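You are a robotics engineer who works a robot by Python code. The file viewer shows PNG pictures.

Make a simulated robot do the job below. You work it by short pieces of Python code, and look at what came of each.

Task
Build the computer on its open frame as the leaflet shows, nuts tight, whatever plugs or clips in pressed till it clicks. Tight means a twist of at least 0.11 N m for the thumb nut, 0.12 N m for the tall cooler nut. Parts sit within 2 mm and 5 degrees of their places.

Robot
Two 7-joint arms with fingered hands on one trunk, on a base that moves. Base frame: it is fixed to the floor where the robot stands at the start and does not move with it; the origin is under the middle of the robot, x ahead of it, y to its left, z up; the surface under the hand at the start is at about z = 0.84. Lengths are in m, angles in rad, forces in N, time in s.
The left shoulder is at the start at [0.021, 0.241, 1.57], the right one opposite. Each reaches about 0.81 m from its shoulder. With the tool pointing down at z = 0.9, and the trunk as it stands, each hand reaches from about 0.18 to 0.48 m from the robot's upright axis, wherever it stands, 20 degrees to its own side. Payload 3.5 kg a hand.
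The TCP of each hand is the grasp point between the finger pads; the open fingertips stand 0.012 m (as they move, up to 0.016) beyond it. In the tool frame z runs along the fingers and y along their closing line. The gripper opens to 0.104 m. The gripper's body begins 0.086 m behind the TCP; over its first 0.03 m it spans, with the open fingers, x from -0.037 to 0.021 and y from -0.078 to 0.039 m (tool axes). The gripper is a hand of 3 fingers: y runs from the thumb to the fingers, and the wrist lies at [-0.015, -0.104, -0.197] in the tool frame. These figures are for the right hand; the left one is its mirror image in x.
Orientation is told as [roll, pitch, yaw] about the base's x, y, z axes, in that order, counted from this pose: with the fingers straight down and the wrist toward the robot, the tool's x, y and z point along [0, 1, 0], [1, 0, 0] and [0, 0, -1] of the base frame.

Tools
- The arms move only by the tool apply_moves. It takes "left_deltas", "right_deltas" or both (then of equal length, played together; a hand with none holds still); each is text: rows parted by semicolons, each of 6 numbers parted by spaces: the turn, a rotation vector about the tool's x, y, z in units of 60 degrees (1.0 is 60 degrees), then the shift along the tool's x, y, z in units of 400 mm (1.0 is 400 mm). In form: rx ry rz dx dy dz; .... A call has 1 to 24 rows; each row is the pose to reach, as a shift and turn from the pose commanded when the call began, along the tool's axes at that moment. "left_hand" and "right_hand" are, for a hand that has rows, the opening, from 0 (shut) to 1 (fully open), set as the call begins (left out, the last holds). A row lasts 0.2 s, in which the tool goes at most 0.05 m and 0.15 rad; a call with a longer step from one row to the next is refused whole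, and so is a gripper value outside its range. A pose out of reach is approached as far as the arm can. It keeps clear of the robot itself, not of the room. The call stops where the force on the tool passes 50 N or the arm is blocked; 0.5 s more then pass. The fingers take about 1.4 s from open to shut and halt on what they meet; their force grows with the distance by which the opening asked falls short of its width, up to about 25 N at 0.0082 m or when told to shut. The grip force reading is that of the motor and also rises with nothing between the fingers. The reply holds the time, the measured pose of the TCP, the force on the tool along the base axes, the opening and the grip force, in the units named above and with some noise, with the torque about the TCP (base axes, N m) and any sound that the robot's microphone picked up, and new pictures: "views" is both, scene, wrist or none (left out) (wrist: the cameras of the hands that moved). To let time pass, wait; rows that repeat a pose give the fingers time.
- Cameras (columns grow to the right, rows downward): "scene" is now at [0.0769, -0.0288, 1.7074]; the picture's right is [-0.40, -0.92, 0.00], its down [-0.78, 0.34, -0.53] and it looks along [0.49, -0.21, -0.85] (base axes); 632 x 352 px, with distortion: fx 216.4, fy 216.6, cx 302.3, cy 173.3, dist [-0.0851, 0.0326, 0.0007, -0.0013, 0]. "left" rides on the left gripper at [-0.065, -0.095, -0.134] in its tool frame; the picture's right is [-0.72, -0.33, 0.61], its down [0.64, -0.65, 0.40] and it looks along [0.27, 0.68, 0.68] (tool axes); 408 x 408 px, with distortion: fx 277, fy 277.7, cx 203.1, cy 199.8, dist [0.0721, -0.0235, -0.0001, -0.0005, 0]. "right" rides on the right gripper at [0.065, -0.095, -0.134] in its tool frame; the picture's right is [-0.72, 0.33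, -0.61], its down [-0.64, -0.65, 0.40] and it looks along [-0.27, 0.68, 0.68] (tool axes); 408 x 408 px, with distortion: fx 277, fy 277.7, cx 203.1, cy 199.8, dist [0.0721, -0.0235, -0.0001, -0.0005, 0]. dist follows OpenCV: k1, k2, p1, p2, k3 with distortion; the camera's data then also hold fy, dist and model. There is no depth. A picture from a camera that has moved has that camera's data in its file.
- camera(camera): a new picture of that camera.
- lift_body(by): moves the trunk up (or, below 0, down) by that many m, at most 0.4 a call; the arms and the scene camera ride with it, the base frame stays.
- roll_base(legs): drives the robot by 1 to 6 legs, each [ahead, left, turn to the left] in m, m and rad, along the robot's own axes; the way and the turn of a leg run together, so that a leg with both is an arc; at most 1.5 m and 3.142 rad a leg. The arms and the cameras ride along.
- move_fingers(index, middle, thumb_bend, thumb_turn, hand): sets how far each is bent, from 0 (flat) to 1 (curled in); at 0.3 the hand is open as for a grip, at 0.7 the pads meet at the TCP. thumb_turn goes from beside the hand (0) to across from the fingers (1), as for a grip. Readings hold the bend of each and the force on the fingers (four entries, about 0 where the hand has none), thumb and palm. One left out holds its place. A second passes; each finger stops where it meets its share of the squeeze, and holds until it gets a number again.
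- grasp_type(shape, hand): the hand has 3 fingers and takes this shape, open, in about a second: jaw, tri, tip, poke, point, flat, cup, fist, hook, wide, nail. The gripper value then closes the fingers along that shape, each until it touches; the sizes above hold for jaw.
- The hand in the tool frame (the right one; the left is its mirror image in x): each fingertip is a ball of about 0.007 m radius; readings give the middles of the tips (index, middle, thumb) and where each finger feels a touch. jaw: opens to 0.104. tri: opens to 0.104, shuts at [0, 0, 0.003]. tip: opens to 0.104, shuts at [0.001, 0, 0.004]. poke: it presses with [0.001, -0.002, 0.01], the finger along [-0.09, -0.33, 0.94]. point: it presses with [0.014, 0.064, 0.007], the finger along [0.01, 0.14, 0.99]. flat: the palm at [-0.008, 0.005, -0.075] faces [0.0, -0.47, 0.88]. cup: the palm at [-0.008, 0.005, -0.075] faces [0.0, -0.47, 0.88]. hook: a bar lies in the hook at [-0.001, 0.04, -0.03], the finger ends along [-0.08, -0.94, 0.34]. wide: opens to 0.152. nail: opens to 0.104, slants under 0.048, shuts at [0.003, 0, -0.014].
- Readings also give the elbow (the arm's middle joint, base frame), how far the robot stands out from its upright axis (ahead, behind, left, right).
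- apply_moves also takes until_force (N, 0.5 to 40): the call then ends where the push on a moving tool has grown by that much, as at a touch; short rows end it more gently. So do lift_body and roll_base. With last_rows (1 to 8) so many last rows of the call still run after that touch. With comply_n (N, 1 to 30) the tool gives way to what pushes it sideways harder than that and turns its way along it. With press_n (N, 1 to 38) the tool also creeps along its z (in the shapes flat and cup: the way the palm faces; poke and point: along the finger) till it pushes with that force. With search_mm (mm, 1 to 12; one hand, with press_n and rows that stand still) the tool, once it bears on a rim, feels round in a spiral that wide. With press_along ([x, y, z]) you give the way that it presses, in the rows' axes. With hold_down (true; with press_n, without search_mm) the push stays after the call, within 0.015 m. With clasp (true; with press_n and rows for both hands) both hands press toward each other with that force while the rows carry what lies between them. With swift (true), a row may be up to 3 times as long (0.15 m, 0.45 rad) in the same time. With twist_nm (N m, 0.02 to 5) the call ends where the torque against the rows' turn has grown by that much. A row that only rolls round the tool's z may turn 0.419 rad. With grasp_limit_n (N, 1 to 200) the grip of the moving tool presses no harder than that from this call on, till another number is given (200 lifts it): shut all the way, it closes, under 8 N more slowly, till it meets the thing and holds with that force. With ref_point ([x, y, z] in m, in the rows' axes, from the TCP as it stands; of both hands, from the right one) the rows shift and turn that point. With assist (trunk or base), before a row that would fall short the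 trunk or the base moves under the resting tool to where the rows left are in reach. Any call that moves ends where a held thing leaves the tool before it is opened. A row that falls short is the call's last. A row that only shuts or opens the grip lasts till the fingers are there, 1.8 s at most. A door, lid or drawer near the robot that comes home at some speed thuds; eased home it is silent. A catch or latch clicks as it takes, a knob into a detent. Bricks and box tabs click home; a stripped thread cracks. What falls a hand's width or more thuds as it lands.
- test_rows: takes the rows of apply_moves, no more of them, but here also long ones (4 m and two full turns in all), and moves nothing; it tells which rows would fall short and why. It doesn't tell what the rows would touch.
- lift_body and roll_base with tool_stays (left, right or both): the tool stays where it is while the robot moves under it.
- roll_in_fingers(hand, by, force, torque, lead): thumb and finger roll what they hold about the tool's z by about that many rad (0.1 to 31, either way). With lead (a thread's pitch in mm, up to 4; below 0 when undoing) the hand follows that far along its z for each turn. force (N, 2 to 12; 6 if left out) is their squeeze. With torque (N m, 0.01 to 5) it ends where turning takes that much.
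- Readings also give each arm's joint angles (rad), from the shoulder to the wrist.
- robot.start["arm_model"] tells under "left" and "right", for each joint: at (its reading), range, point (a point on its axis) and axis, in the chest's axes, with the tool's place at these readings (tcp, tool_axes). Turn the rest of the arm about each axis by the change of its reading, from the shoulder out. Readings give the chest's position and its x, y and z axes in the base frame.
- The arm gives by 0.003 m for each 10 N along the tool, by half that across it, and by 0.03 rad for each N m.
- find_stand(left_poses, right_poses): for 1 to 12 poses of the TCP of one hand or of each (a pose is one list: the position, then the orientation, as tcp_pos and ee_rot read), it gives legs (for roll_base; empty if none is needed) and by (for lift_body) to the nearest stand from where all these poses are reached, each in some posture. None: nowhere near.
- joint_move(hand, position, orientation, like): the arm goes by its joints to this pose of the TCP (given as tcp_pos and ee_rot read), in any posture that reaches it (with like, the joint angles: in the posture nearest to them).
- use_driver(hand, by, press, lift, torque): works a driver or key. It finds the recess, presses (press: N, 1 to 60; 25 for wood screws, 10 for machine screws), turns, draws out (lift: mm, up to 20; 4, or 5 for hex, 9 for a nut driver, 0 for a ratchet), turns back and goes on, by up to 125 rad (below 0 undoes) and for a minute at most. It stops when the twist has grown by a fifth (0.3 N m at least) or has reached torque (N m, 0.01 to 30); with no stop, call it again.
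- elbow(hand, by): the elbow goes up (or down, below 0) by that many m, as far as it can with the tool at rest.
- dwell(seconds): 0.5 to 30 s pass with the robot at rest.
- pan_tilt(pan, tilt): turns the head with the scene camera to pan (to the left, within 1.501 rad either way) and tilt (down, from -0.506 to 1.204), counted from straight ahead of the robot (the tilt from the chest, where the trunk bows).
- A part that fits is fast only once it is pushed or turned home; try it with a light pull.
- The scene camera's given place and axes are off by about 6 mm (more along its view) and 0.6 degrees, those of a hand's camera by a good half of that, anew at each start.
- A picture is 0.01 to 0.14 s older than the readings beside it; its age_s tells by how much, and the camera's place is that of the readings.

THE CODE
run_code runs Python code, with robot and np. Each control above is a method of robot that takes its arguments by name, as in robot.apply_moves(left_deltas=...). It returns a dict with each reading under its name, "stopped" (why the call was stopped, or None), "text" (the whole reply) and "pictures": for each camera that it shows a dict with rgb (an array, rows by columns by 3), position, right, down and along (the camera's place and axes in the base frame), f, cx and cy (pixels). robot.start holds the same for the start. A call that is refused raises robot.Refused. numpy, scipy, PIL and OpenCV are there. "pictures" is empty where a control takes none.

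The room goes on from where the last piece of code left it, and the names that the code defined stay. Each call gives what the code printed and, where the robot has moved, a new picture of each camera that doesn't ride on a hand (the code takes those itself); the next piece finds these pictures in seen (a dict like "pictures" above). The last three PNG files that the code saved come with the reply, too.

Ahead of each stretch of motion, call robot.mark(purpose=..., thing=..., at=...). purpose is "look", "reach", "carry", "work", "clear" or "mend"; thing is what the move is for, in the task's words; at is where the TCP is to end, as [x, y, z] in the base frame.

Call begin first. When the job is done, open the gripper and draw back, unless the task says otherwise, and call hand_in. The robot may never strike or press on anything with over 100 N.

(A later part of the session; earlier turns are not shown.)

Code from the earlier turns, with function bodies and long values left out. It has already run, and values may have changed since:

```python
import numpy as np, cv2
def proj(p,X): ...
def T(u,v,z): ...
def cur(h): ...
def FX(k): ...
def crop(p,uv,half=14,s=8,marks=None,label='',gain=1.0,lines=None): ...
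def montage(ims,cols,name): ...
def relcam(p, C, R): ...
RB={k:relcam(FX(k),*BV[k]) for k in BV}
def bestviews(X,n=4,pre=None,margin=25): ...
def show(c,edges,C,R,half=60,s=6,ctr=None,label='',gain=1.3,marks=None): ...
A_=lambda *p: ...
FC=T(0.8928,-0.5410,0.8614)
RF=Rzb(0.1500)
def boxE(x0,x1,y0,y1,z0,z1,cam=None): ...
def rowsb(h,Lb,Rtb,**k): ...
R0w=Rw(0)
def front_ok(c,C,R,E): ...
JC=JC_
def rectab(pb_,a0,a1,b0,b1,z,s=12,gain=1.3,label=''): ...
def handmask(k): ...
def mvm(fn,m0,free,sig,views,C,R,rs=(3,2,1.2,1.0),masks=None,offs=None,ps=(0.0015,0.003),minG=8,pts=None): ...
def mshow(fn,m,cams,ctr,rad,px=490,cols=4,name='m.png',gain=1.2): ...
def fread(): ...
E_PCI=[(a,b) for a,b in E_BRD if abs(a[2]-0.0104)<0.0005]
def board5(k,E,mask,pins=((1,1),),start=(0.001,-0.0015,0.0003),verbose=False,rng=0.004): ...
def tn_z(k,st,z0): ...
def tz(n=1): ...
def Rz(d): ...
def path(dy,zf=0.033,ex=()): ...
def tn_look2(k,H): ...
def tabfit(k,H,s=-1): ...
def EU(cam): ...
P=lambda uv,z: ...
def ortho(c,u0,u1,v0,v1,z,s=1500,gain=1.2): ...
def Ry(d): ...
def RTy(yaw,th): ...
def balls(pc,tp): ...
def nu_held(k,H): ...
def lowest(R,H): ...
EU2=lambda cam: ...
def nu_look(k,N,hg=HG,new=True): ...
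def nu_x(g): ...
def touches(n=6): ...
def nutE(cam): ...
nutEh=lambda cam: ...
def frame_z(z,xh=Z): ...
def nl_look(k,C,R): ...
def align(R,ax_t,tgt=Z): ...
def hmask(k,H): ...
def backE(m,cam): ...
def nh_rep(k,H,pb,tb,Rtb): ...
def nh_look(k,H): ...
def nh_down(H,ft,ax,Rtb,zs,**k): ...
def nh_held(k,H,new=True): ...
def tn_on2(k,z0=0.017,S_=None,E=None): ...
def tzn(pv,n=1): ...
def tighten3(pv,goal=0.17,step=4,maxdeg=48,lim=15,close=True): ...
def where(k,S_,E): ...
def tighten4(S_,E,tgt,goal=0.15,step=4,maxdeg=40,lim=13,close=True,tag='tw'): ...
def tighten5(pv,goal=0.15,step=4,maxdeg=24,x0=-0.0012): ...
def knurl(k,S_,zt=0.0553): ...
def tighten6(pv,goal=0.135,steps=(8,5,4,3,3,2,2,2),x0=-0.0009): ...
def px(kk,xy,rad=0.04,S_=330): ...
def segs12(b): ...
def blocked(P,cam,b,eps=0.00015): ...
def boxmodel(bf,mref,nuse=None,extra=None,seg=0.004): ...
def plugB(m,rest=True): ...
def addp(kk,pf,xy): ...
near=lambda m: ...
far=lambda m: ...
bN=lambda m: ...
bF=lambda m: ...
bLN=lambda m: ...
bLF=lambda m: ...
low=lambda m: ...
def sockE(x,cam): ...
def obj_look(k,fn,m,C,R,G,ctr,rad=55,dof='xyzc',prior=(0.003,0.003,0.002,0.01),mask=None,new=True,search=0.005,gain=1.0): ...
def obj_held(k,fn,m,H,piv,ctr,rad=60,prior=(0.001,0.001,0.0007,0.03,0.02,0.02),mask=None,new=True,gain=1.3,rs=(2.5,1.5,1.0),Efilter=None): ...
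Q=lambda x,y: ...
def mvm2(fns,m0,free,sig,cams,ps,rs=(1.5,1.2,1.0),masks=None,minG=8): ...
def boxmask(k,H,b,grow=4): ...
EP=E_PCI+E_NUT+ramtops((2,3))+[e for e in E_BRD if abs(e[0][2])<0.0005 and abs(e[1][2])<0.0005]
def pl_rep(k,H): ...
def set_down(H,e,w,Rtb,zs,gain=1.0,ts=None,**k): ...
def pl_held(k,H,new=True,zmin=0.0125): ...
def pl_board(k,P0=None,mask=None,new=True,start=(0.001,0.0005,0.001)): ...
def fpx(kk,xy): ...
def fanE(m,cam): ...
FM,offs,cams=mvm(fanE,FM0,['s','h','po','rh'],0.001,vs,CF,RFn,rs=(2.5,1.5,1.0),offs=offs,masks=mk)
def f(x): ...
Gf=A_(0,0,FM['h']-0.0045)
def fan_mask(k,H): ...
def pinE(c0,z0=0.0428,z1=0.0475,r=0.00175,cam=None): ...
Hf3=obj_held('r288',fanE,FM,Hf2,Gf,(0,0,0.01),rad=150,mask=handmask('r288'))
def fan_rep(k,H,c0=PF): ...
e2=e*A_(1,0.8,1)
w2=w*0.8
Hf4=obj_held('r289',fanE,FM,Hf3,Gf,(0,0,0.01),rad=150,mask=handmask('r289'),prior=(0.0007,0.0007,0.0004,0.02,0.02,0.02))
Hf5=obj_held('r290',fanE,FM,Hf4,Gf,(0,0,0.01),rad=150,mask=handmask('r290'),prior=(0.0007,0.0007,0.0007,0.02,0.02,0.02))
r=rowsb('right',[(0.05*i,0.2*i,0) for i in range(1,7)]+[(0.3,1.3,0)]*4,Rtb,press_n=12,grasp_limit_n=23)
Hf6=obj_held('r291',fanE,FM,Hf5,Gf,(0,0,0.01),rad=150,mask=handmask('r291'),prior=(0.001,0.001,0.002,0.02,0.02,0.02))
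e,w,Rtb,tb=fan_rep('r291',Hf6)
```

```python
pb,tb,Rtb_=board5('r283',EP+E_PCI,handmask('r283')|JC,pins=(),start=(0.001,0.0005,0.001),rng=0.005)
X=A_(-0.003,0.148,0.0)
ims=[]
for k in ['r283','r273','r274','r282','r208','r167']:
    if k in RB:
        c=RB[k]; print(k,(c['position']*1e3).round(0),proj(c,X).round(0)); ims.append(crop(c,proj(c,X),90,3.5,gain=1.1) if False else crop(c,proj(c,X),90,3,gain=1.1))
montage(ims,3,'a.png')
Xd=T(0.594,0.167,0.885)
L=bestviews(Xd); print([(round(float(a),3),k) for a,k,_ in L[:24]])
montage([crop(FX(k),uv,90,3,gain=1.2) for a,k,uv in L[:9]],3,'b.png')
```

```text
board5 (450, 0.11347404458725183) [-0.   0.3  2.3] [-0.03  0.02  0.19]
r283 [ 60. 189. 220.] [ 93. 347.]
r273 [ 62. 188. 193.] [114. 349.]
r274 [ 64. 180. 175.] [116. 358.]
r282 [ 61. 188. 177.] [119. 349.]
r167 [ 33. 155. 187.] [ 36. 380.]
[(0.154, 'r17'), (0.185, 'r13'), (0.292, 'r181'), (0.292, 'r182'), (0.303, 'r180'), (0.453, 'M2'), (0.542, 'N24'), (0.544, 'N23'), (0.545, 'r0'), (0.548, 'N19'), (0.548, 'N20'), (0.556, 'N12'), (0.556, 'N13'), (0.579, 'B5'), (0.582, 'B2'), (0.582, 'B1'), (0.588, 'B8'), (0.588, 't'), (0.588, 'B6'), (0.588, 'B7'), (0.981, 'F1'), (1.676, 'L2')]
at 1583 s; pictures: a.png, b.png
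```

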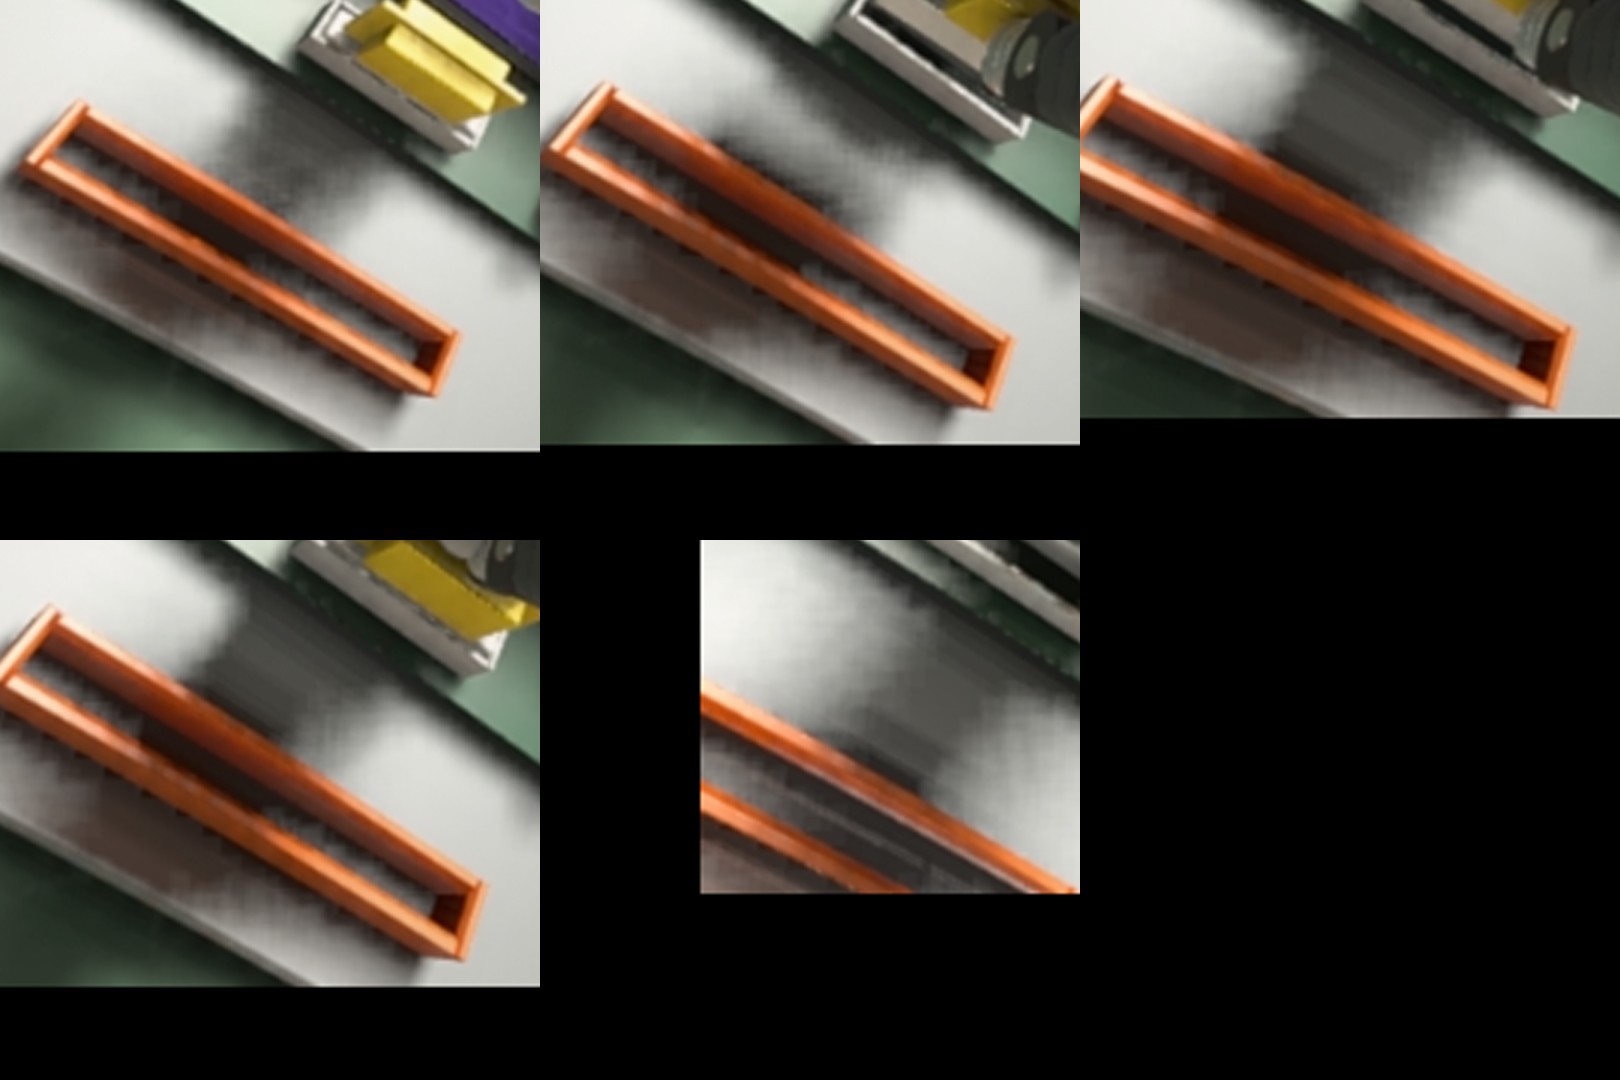

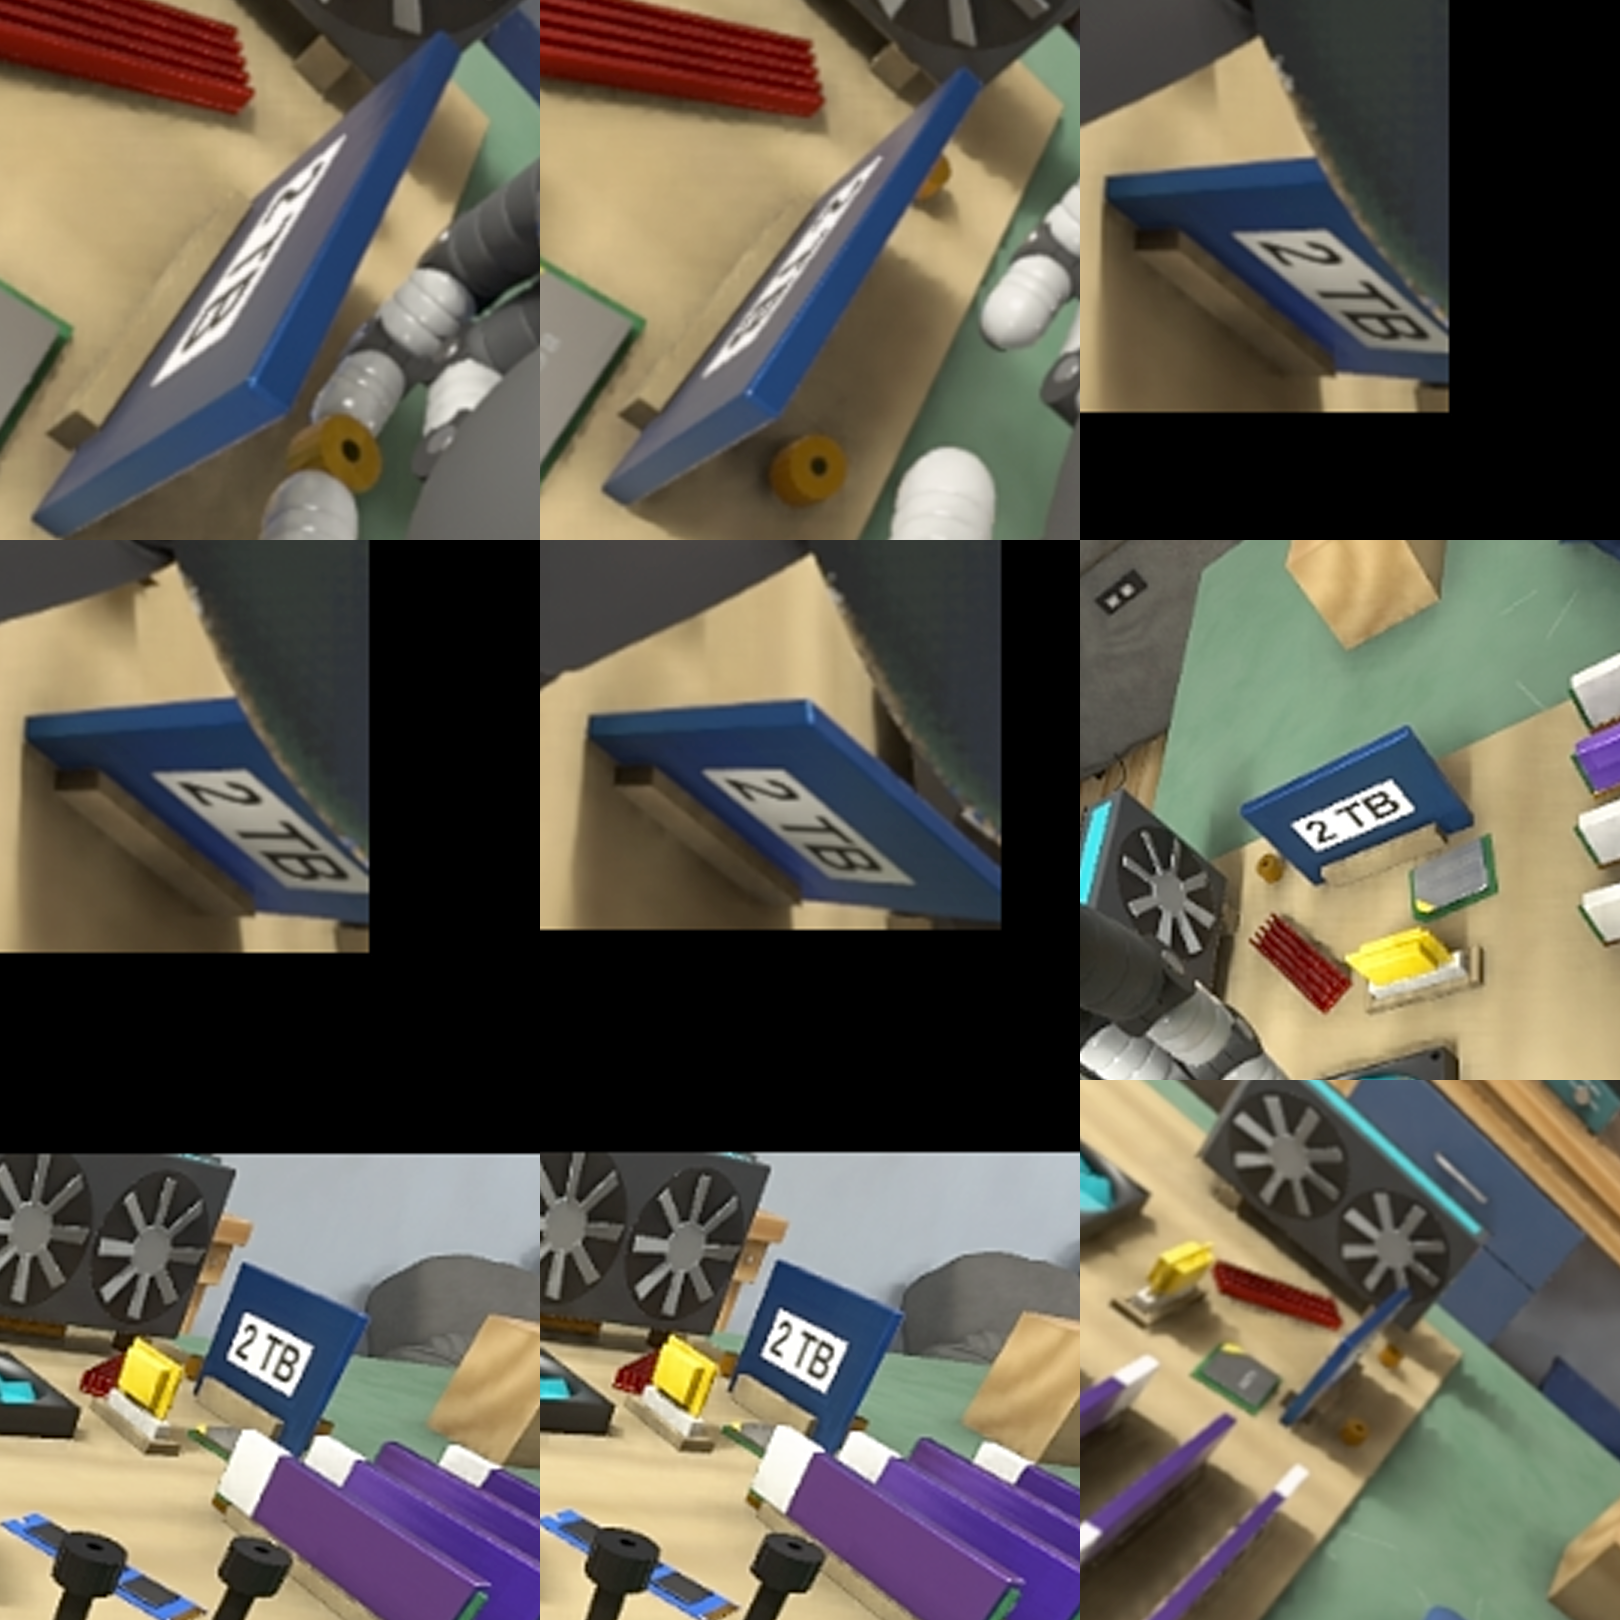

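```python
ims=[]
for k in ['r283','r273','r282']:
    I,d=rectab(RB[k],-62,56,134,162,0.0005,s=14,gain=1.1,label=k); ims.append(I)
montage(ims,1,'a.png')
Xs=FC+RF@A_(-0.003,0.148,0.0)
L=bestviews(Xs); print([(round(float(a),3),k) for a,k,_ in L[:30]])
```

```text
[(0.131, 'r38'), (0.138, 'r25'), (0.138, 'r37'), (0.138, 'r36'), (0.139, 'r24'), (0.14, 'r35'), (0.145, 'r23'), (0.149, 'r22'), (0.151, 'r31'), (0.152, 'r33'), (0.153, 'r29'), (0.153, 'r28'), (0.153, 'r30'), (0.154, 'r32'), (0.161, 'r18'), (0.164, 'r26'), (0.166, 'r76'), (0.166, 'r69'), (0.167, 'r72'), (0.167, 'r73'), (0.171, 'r27'), (0.173, 'r70'), (0.173, 'r74'), (0.173, 'r75'), (0.174, 'r71'), (0.181, 'r68'), (0.181, 'r279'), (0.183, 'r277'), (0.183, 'r278'), (0.183, 'r178')]
at 1583 s; pictures: a.png
```

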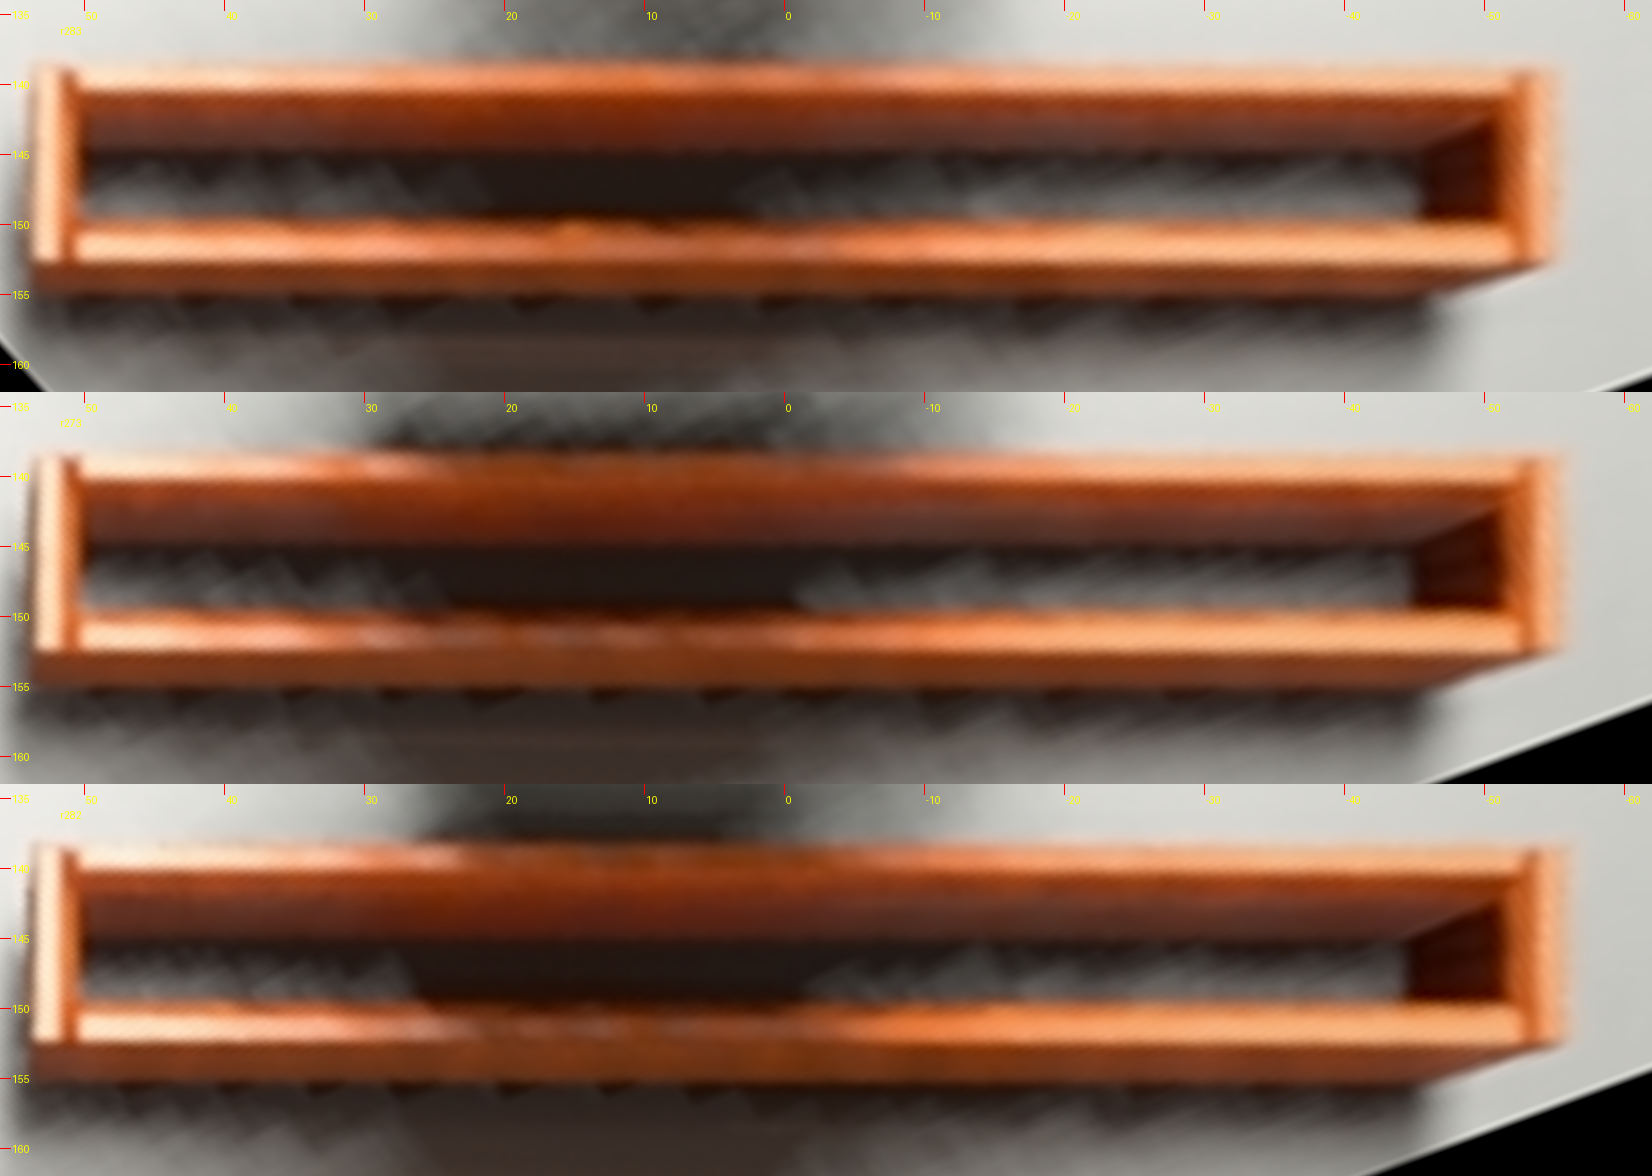

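```python
X=A_(0,0.146,0.003); ks=[]
for k,c in RB.items():
    d=X-c['position']
    if d@c['along']/np.linalg.norm(d)<0.6: continue
    uv=proj(c,X)
    if 0<uv[0]<408 and 0<uv[1]<408 and not handmask(k)[int(uv[1]),int(uv[0])]: ks.append(k); print(k,(c['position']*1e3).round(0),uv.round(0),end=' | ')
def slotE(m,cam):
    a,b,L,W,zt=m['a'],m['b'],m['L'],m['W'],m['zt']
    E=boxE(a-L,a+L,b-W,b+W,-0.0114,zt,cam)
    return E
SM0=dict(a=0.0003,b=0.1463,L=0.0535,W=0.007,zt=0.004)
```

```text
B1 [  54. -190.  208.] [186. 124.] | B2 [  56. -193.  196.] [179. 118.] | B3 [  84. -190.  144.] [156. 101.] | M1 [ 274. -121.  299.] [269.  91.] | B9 [  84. -196.  138.] [153. 113.] | G1 [189.  19. 248.] [384.  91.] | r18 [-14. 190. 151.] [ 16. 255.] | r22 [-12. 194. 136.] [ 32. 240.] | r23 [-16. 193. 134.] [ 24. 233.] | r24 [-16. 193. 126.] [ 27. 228.] | r25 [-15. 194. 126.] [ 30. 227.] | r27 [-20. 197. 163.] [ 28. 244.] | r28 [-24. 200. 143.] [ 35. 220.] | r29 [-25. 200. 143.] [ 34. 220.] | r30 [-25. 200. 142.] [ 34. 220.] | r31 [-21. 198. 141.] [ 32. 227.] | rtw0 [-21. 198. 141.] [ 32. 229.] | rtw1 [-10. 193. 141.] [ 31. 249.] | r32 [-25. 201. 143.] [ 36. 222.] | r33 [-22. 198. 142.] [ 33. 226.] | r35 [-28. 200. 128.] [ 38. 205.] | r36 [-24. 198. 126.] [ 37. 210.] | r37 [-24. 198. 127.] [ 34. 211.] | r38 [-27. 211. 112.] [ 39. 204.] | r40 [ 41. 140. 137.] [ 53. 404.] | r92 [148. -81. 152.] [335. 315.] | r93 [150. -78. 148.] [337. 310.] | r131 [142. -84. 135.] [338. 317.] | r132 [142. -82. 134.] [337. 315.] | r133 [144. -81. 131.] [340. 312.] | r167 [ 33. 155. 187.] [ 35. 373.] | r168 [ 35. 160. 180.] [ 36. 375.] | r169 [ 37. 161. 168.] [ 42. 381.] | r170 [ 44. 163. 167.] [ 31. 376.] | r171 [ 45. 164. 160.] [ 41. 378.] | r172 [ 47. 163. 159.] [ 43. 379.] | r173 [ 47. 163. 159.] [ 43.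 379.] | r178 [ 27. 160. 180.] [ 29. 367.] | r179 [ 26. 158. 175.] [ 24. 374.] | r183 [ 34. 150. 209.] [  9. 405.] | r184 [ 29. 148. 182.] [  8. 406.] | r185 [ 29. 148. 178.] [  9. 406.] | r186 [ 29. 148. 178.] [  9. 406.] | r187 [ 28. 149. 178.] [  9. 403.] | r190 [ 28. 148. 184.] [  2. 400.] | r191 [ 27. 152. 179.] [ 12. 389.] | r195 [ 28. 149. 179.] [  1. 406.] | r196 [ 28. 150. 175.] [ 11. 395.] | r197 [ 61.  -5. 196.] [219. 380.] | r198 [ 59.  -5. 181.] [232. 384.] | r199 [ 58.  -2. 176.] [235. 386.] | r273 [ 62. 188. 193.] [114. 343.] | r274 [ 64. 180. 175.] [116. 352.] | r275 [ 64. 182. 176.] [117. 349.] | r276 [ 63. 182. 170.] [122. 347.] | r277 [ 64. 183. 166.] [124. 347.] | r278 [ 63. 183. 166.] [124. 348.] | r279 [ 65. 184. 163.] [125. 350.] | r280 [ 62. 184. 190.] [108. 345.] | r281 [ 60. 185. 187.] [108. 347.] | r282 [ 61. 188. 177.] [119. 342.] | r283 [ 60. 189. 220.] [ 93. 341.] |
at 1583 s; pictures: none, as the robot has not moved
```

```python
ks=['r283','r273','r282','r279','r18','r24','r38','r27','r92','r132','r197','r169','B1']
cams={k:RB[k] for k in ks}; ps={k:(0.0005,0.001) for k in ks}; masks={k:handmask(k) for k in ks}
SM,offs,cs=mvm2({k:slotE for k in ks},SM0,['a','b','L','W','zt'],0.003,cams,ps,rs=(2,1.5,1.0),masks=masks)
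mshow(slotE,SM,{k:cs[k] for k in ks[:12]},(0,0.146,0),0.065)
def drvE(m,cam): return boxE(-m['L'],m['L'],-m['t'],m['t'],0,m['h'],cam)
def drvE2(m,cam): return [(A+A_(m['x'],m['y'],0),B+A_(m['x'],m['y'],0)) for A,B in boxE(-m['L'],m['L'],-m['t'],m['t'],0,m['h'],cam-A_(m['x'],m['y'],0))]
CD=T(0.594,0.167,0.8457); RD=R0w.copy()
ims=[]
for k in ['r13','r17','r16','r42','r180','r164','r165','r239','r240','M2','N24','r0']:
    c=relcam(FX(k),CD,RD); d=np.linalg.norm(c['position']); half=int(277*0.075/d); s=max(1,int(round(245/half)))
    ims.append(show(c,front_ok(c,np.zeros(3),np.eye(3),drvE(dict(L=0.05,t=0.0035,h=0.07),c['position'])),np.zeros(3),np.eye(3),half,s,ctr=(0,0,0.035),label=k).resize((490,490)))
montage(ims,4,'a.png')
```

```text
n 1791 med 0.10 {'a': -0.2, 'b': 145.81, 'L': 53.28, 'W': 7.02, 'zt': 2.47}
at 1583 s; pictures: m.png, a.png
```

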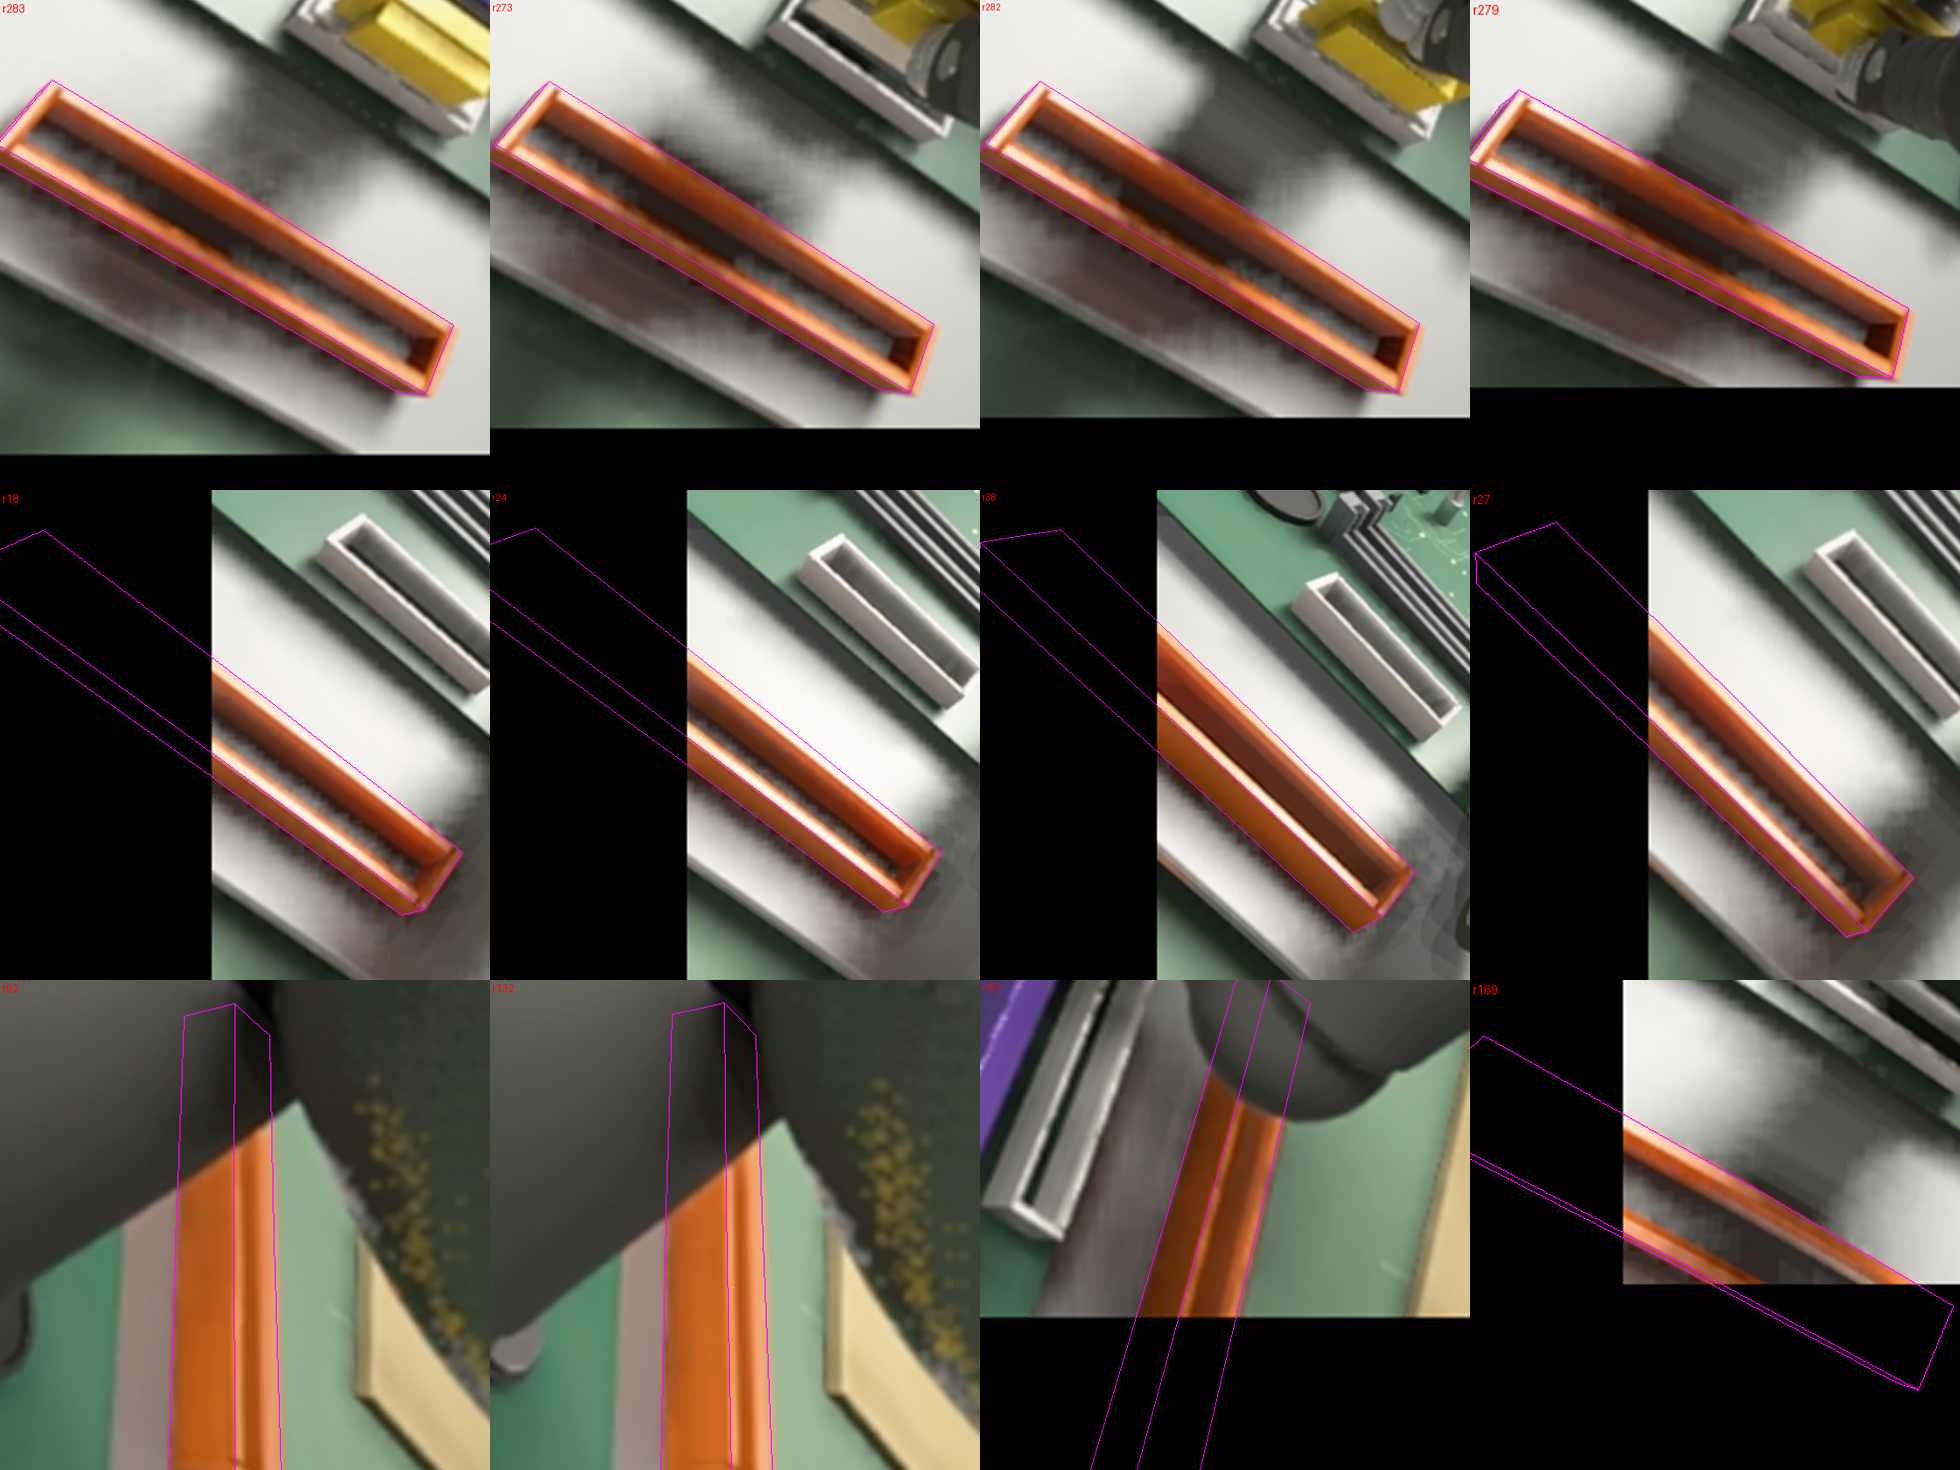

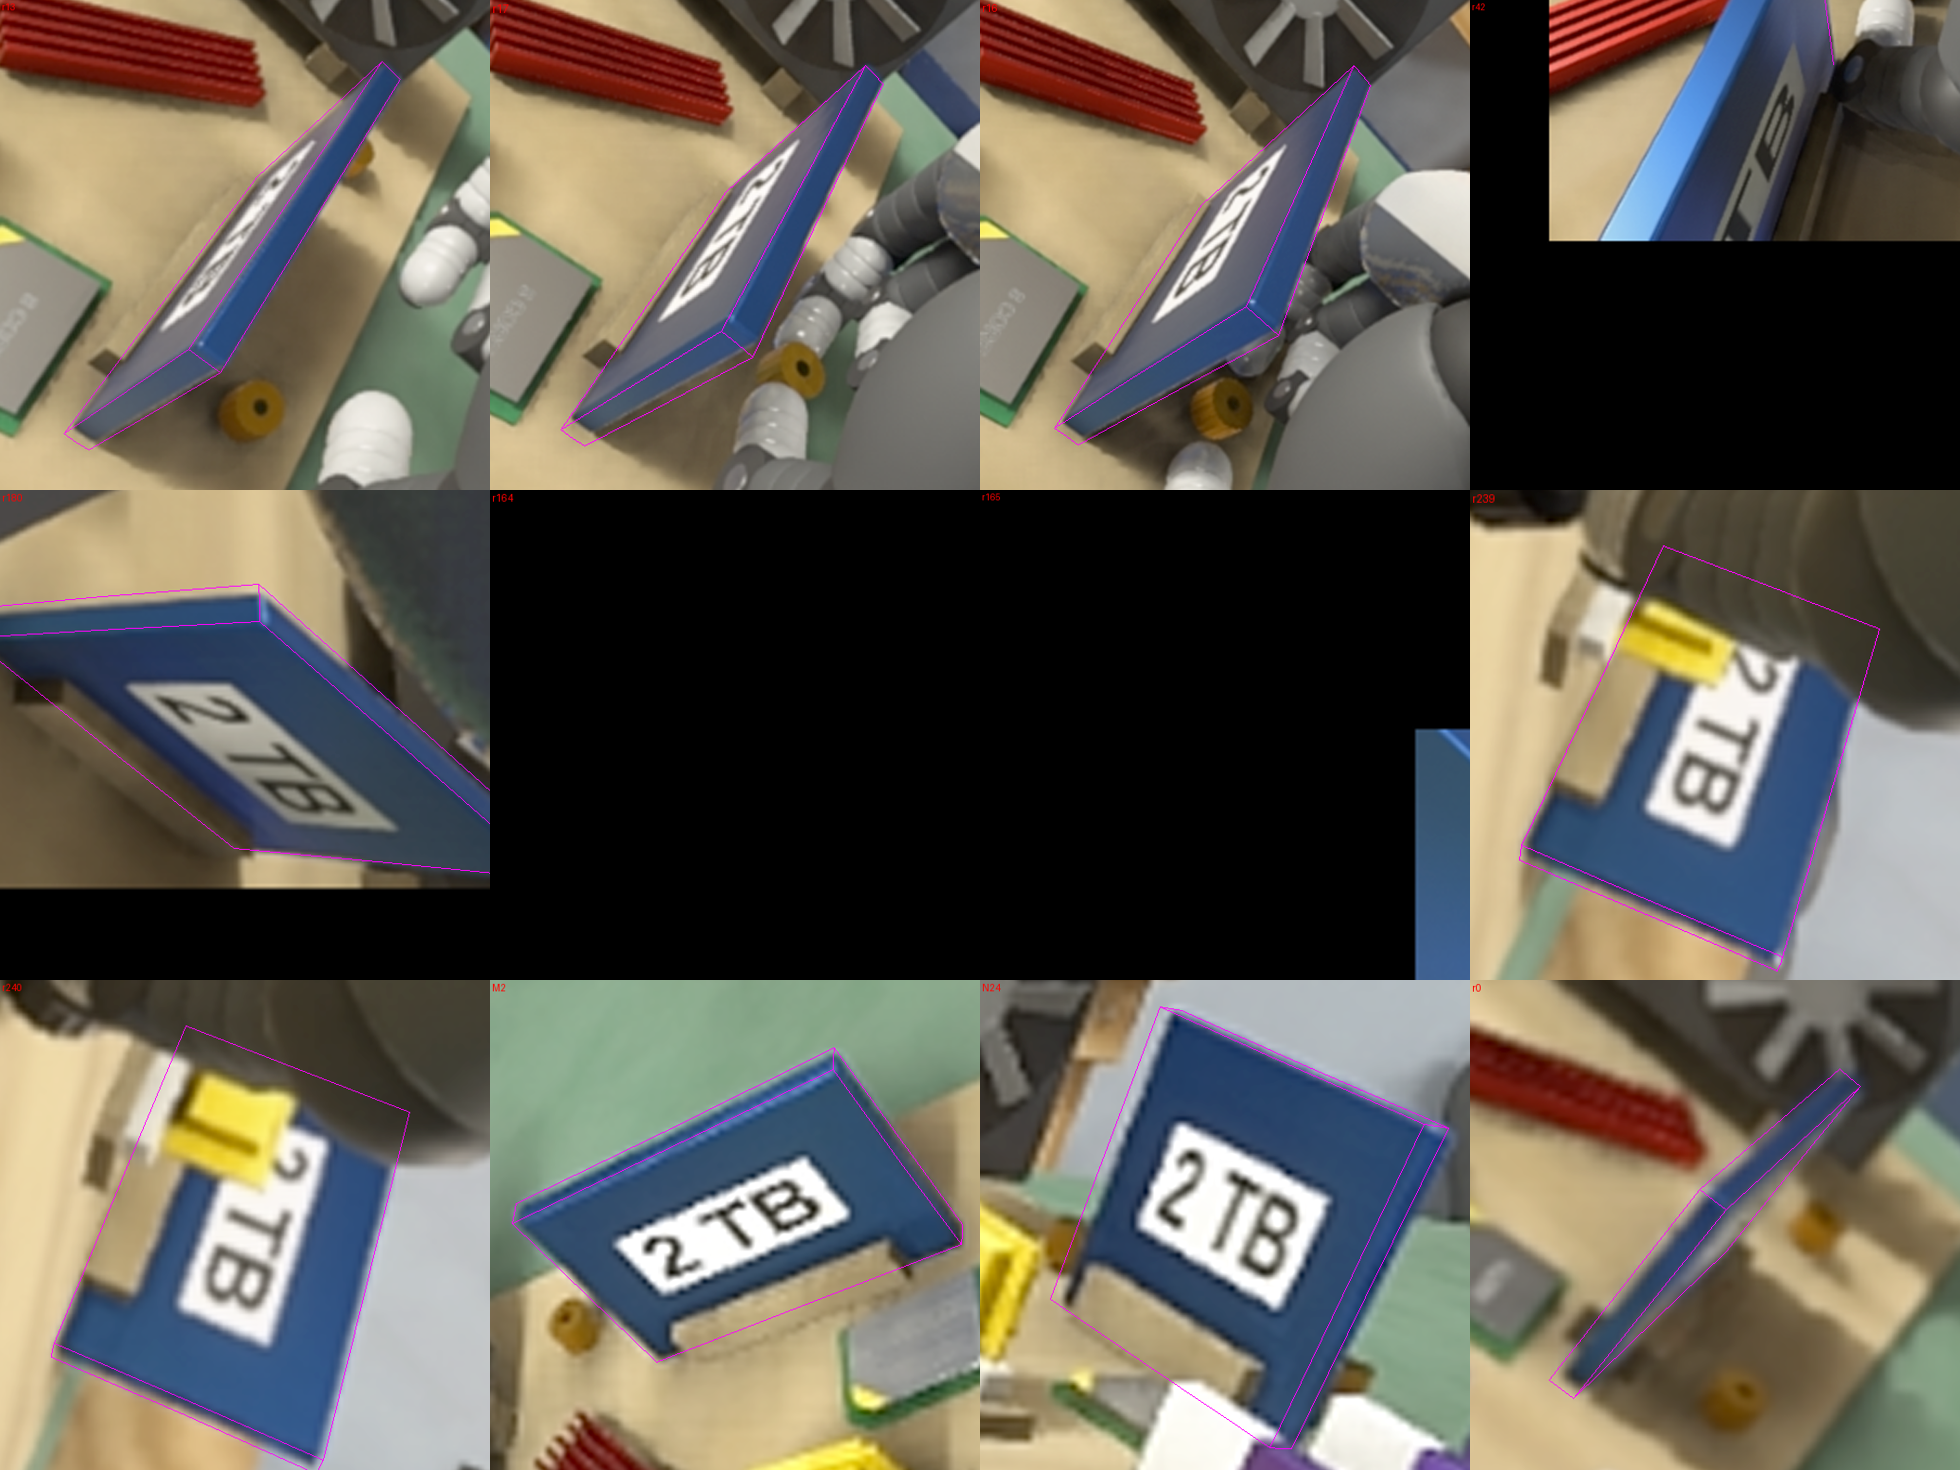

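```python
CD=T(0.5930,0.1672,0.8457)
DM,offs,cs=mvm(drvE2,dict(x=0,y=0,L=0.05,t=0.0035,h=0.07),['x','y','L','t','h'],0.002,['r13','r16','r17','r180','r181','M2','r239','r240','r0'],CD,RD,rs=(3,2,1.2,1.0))
mshow(drvE2,DM,cs,(0,0,0.035),0.075,cols=4)
Xg=T(0.473,0.10,0.90)
L=bestviews(Xg,margin=5); print([(round(float(a),3),k) for a,k,_ in L[:60]])
```

```text
n 1521 med 0.14 {'x': np.float64(-2.03), 'y': np.float64(-0.01), 'L': np.float64(50.39), 't': np.float64(3.38), 'h': np.float64(68.29)}
mean off [ 0.  -0.9  0.2] [-0.56 -0.   -0.15]
[(0.182, 'r44'), (0.182, 'r43'), (0.186, 'r42'), (0.202, 'r45'), (0.21, 'r41'), (0.248, 'r17'), (0.25, 'r104'), (0.253, 'r105'), (0.253, 'r103'), (0.253, 'r106'), (0.253, 'r107'), (0.258, 'r102'), (0.261, 'r101'), (0.262, 'r99'), (0.264, 'r100'), (0.265, 'r98'), (0.269, 'r13'), (0.276, 'r97'), (0.52, 'B3'), (0.522, 'B4'), (0.526, 'B9'), (0.527, 'B2'), (0.527, 'B1'), (0.531, 'B5'), (0.539, 'B8'), (0.54, 't'), (0.54, 'B6'), (0.54, 'B7'), (0.6, 'N24'), (0.601, 'N23'), (0.605, 'N19'), (0.605, 'N20'), (0.61, 'N12'), (0.611, 'N13'), (0.653, 'r0'), (1.671, 'L2')]
at 1583 s; pictures: m.png
```

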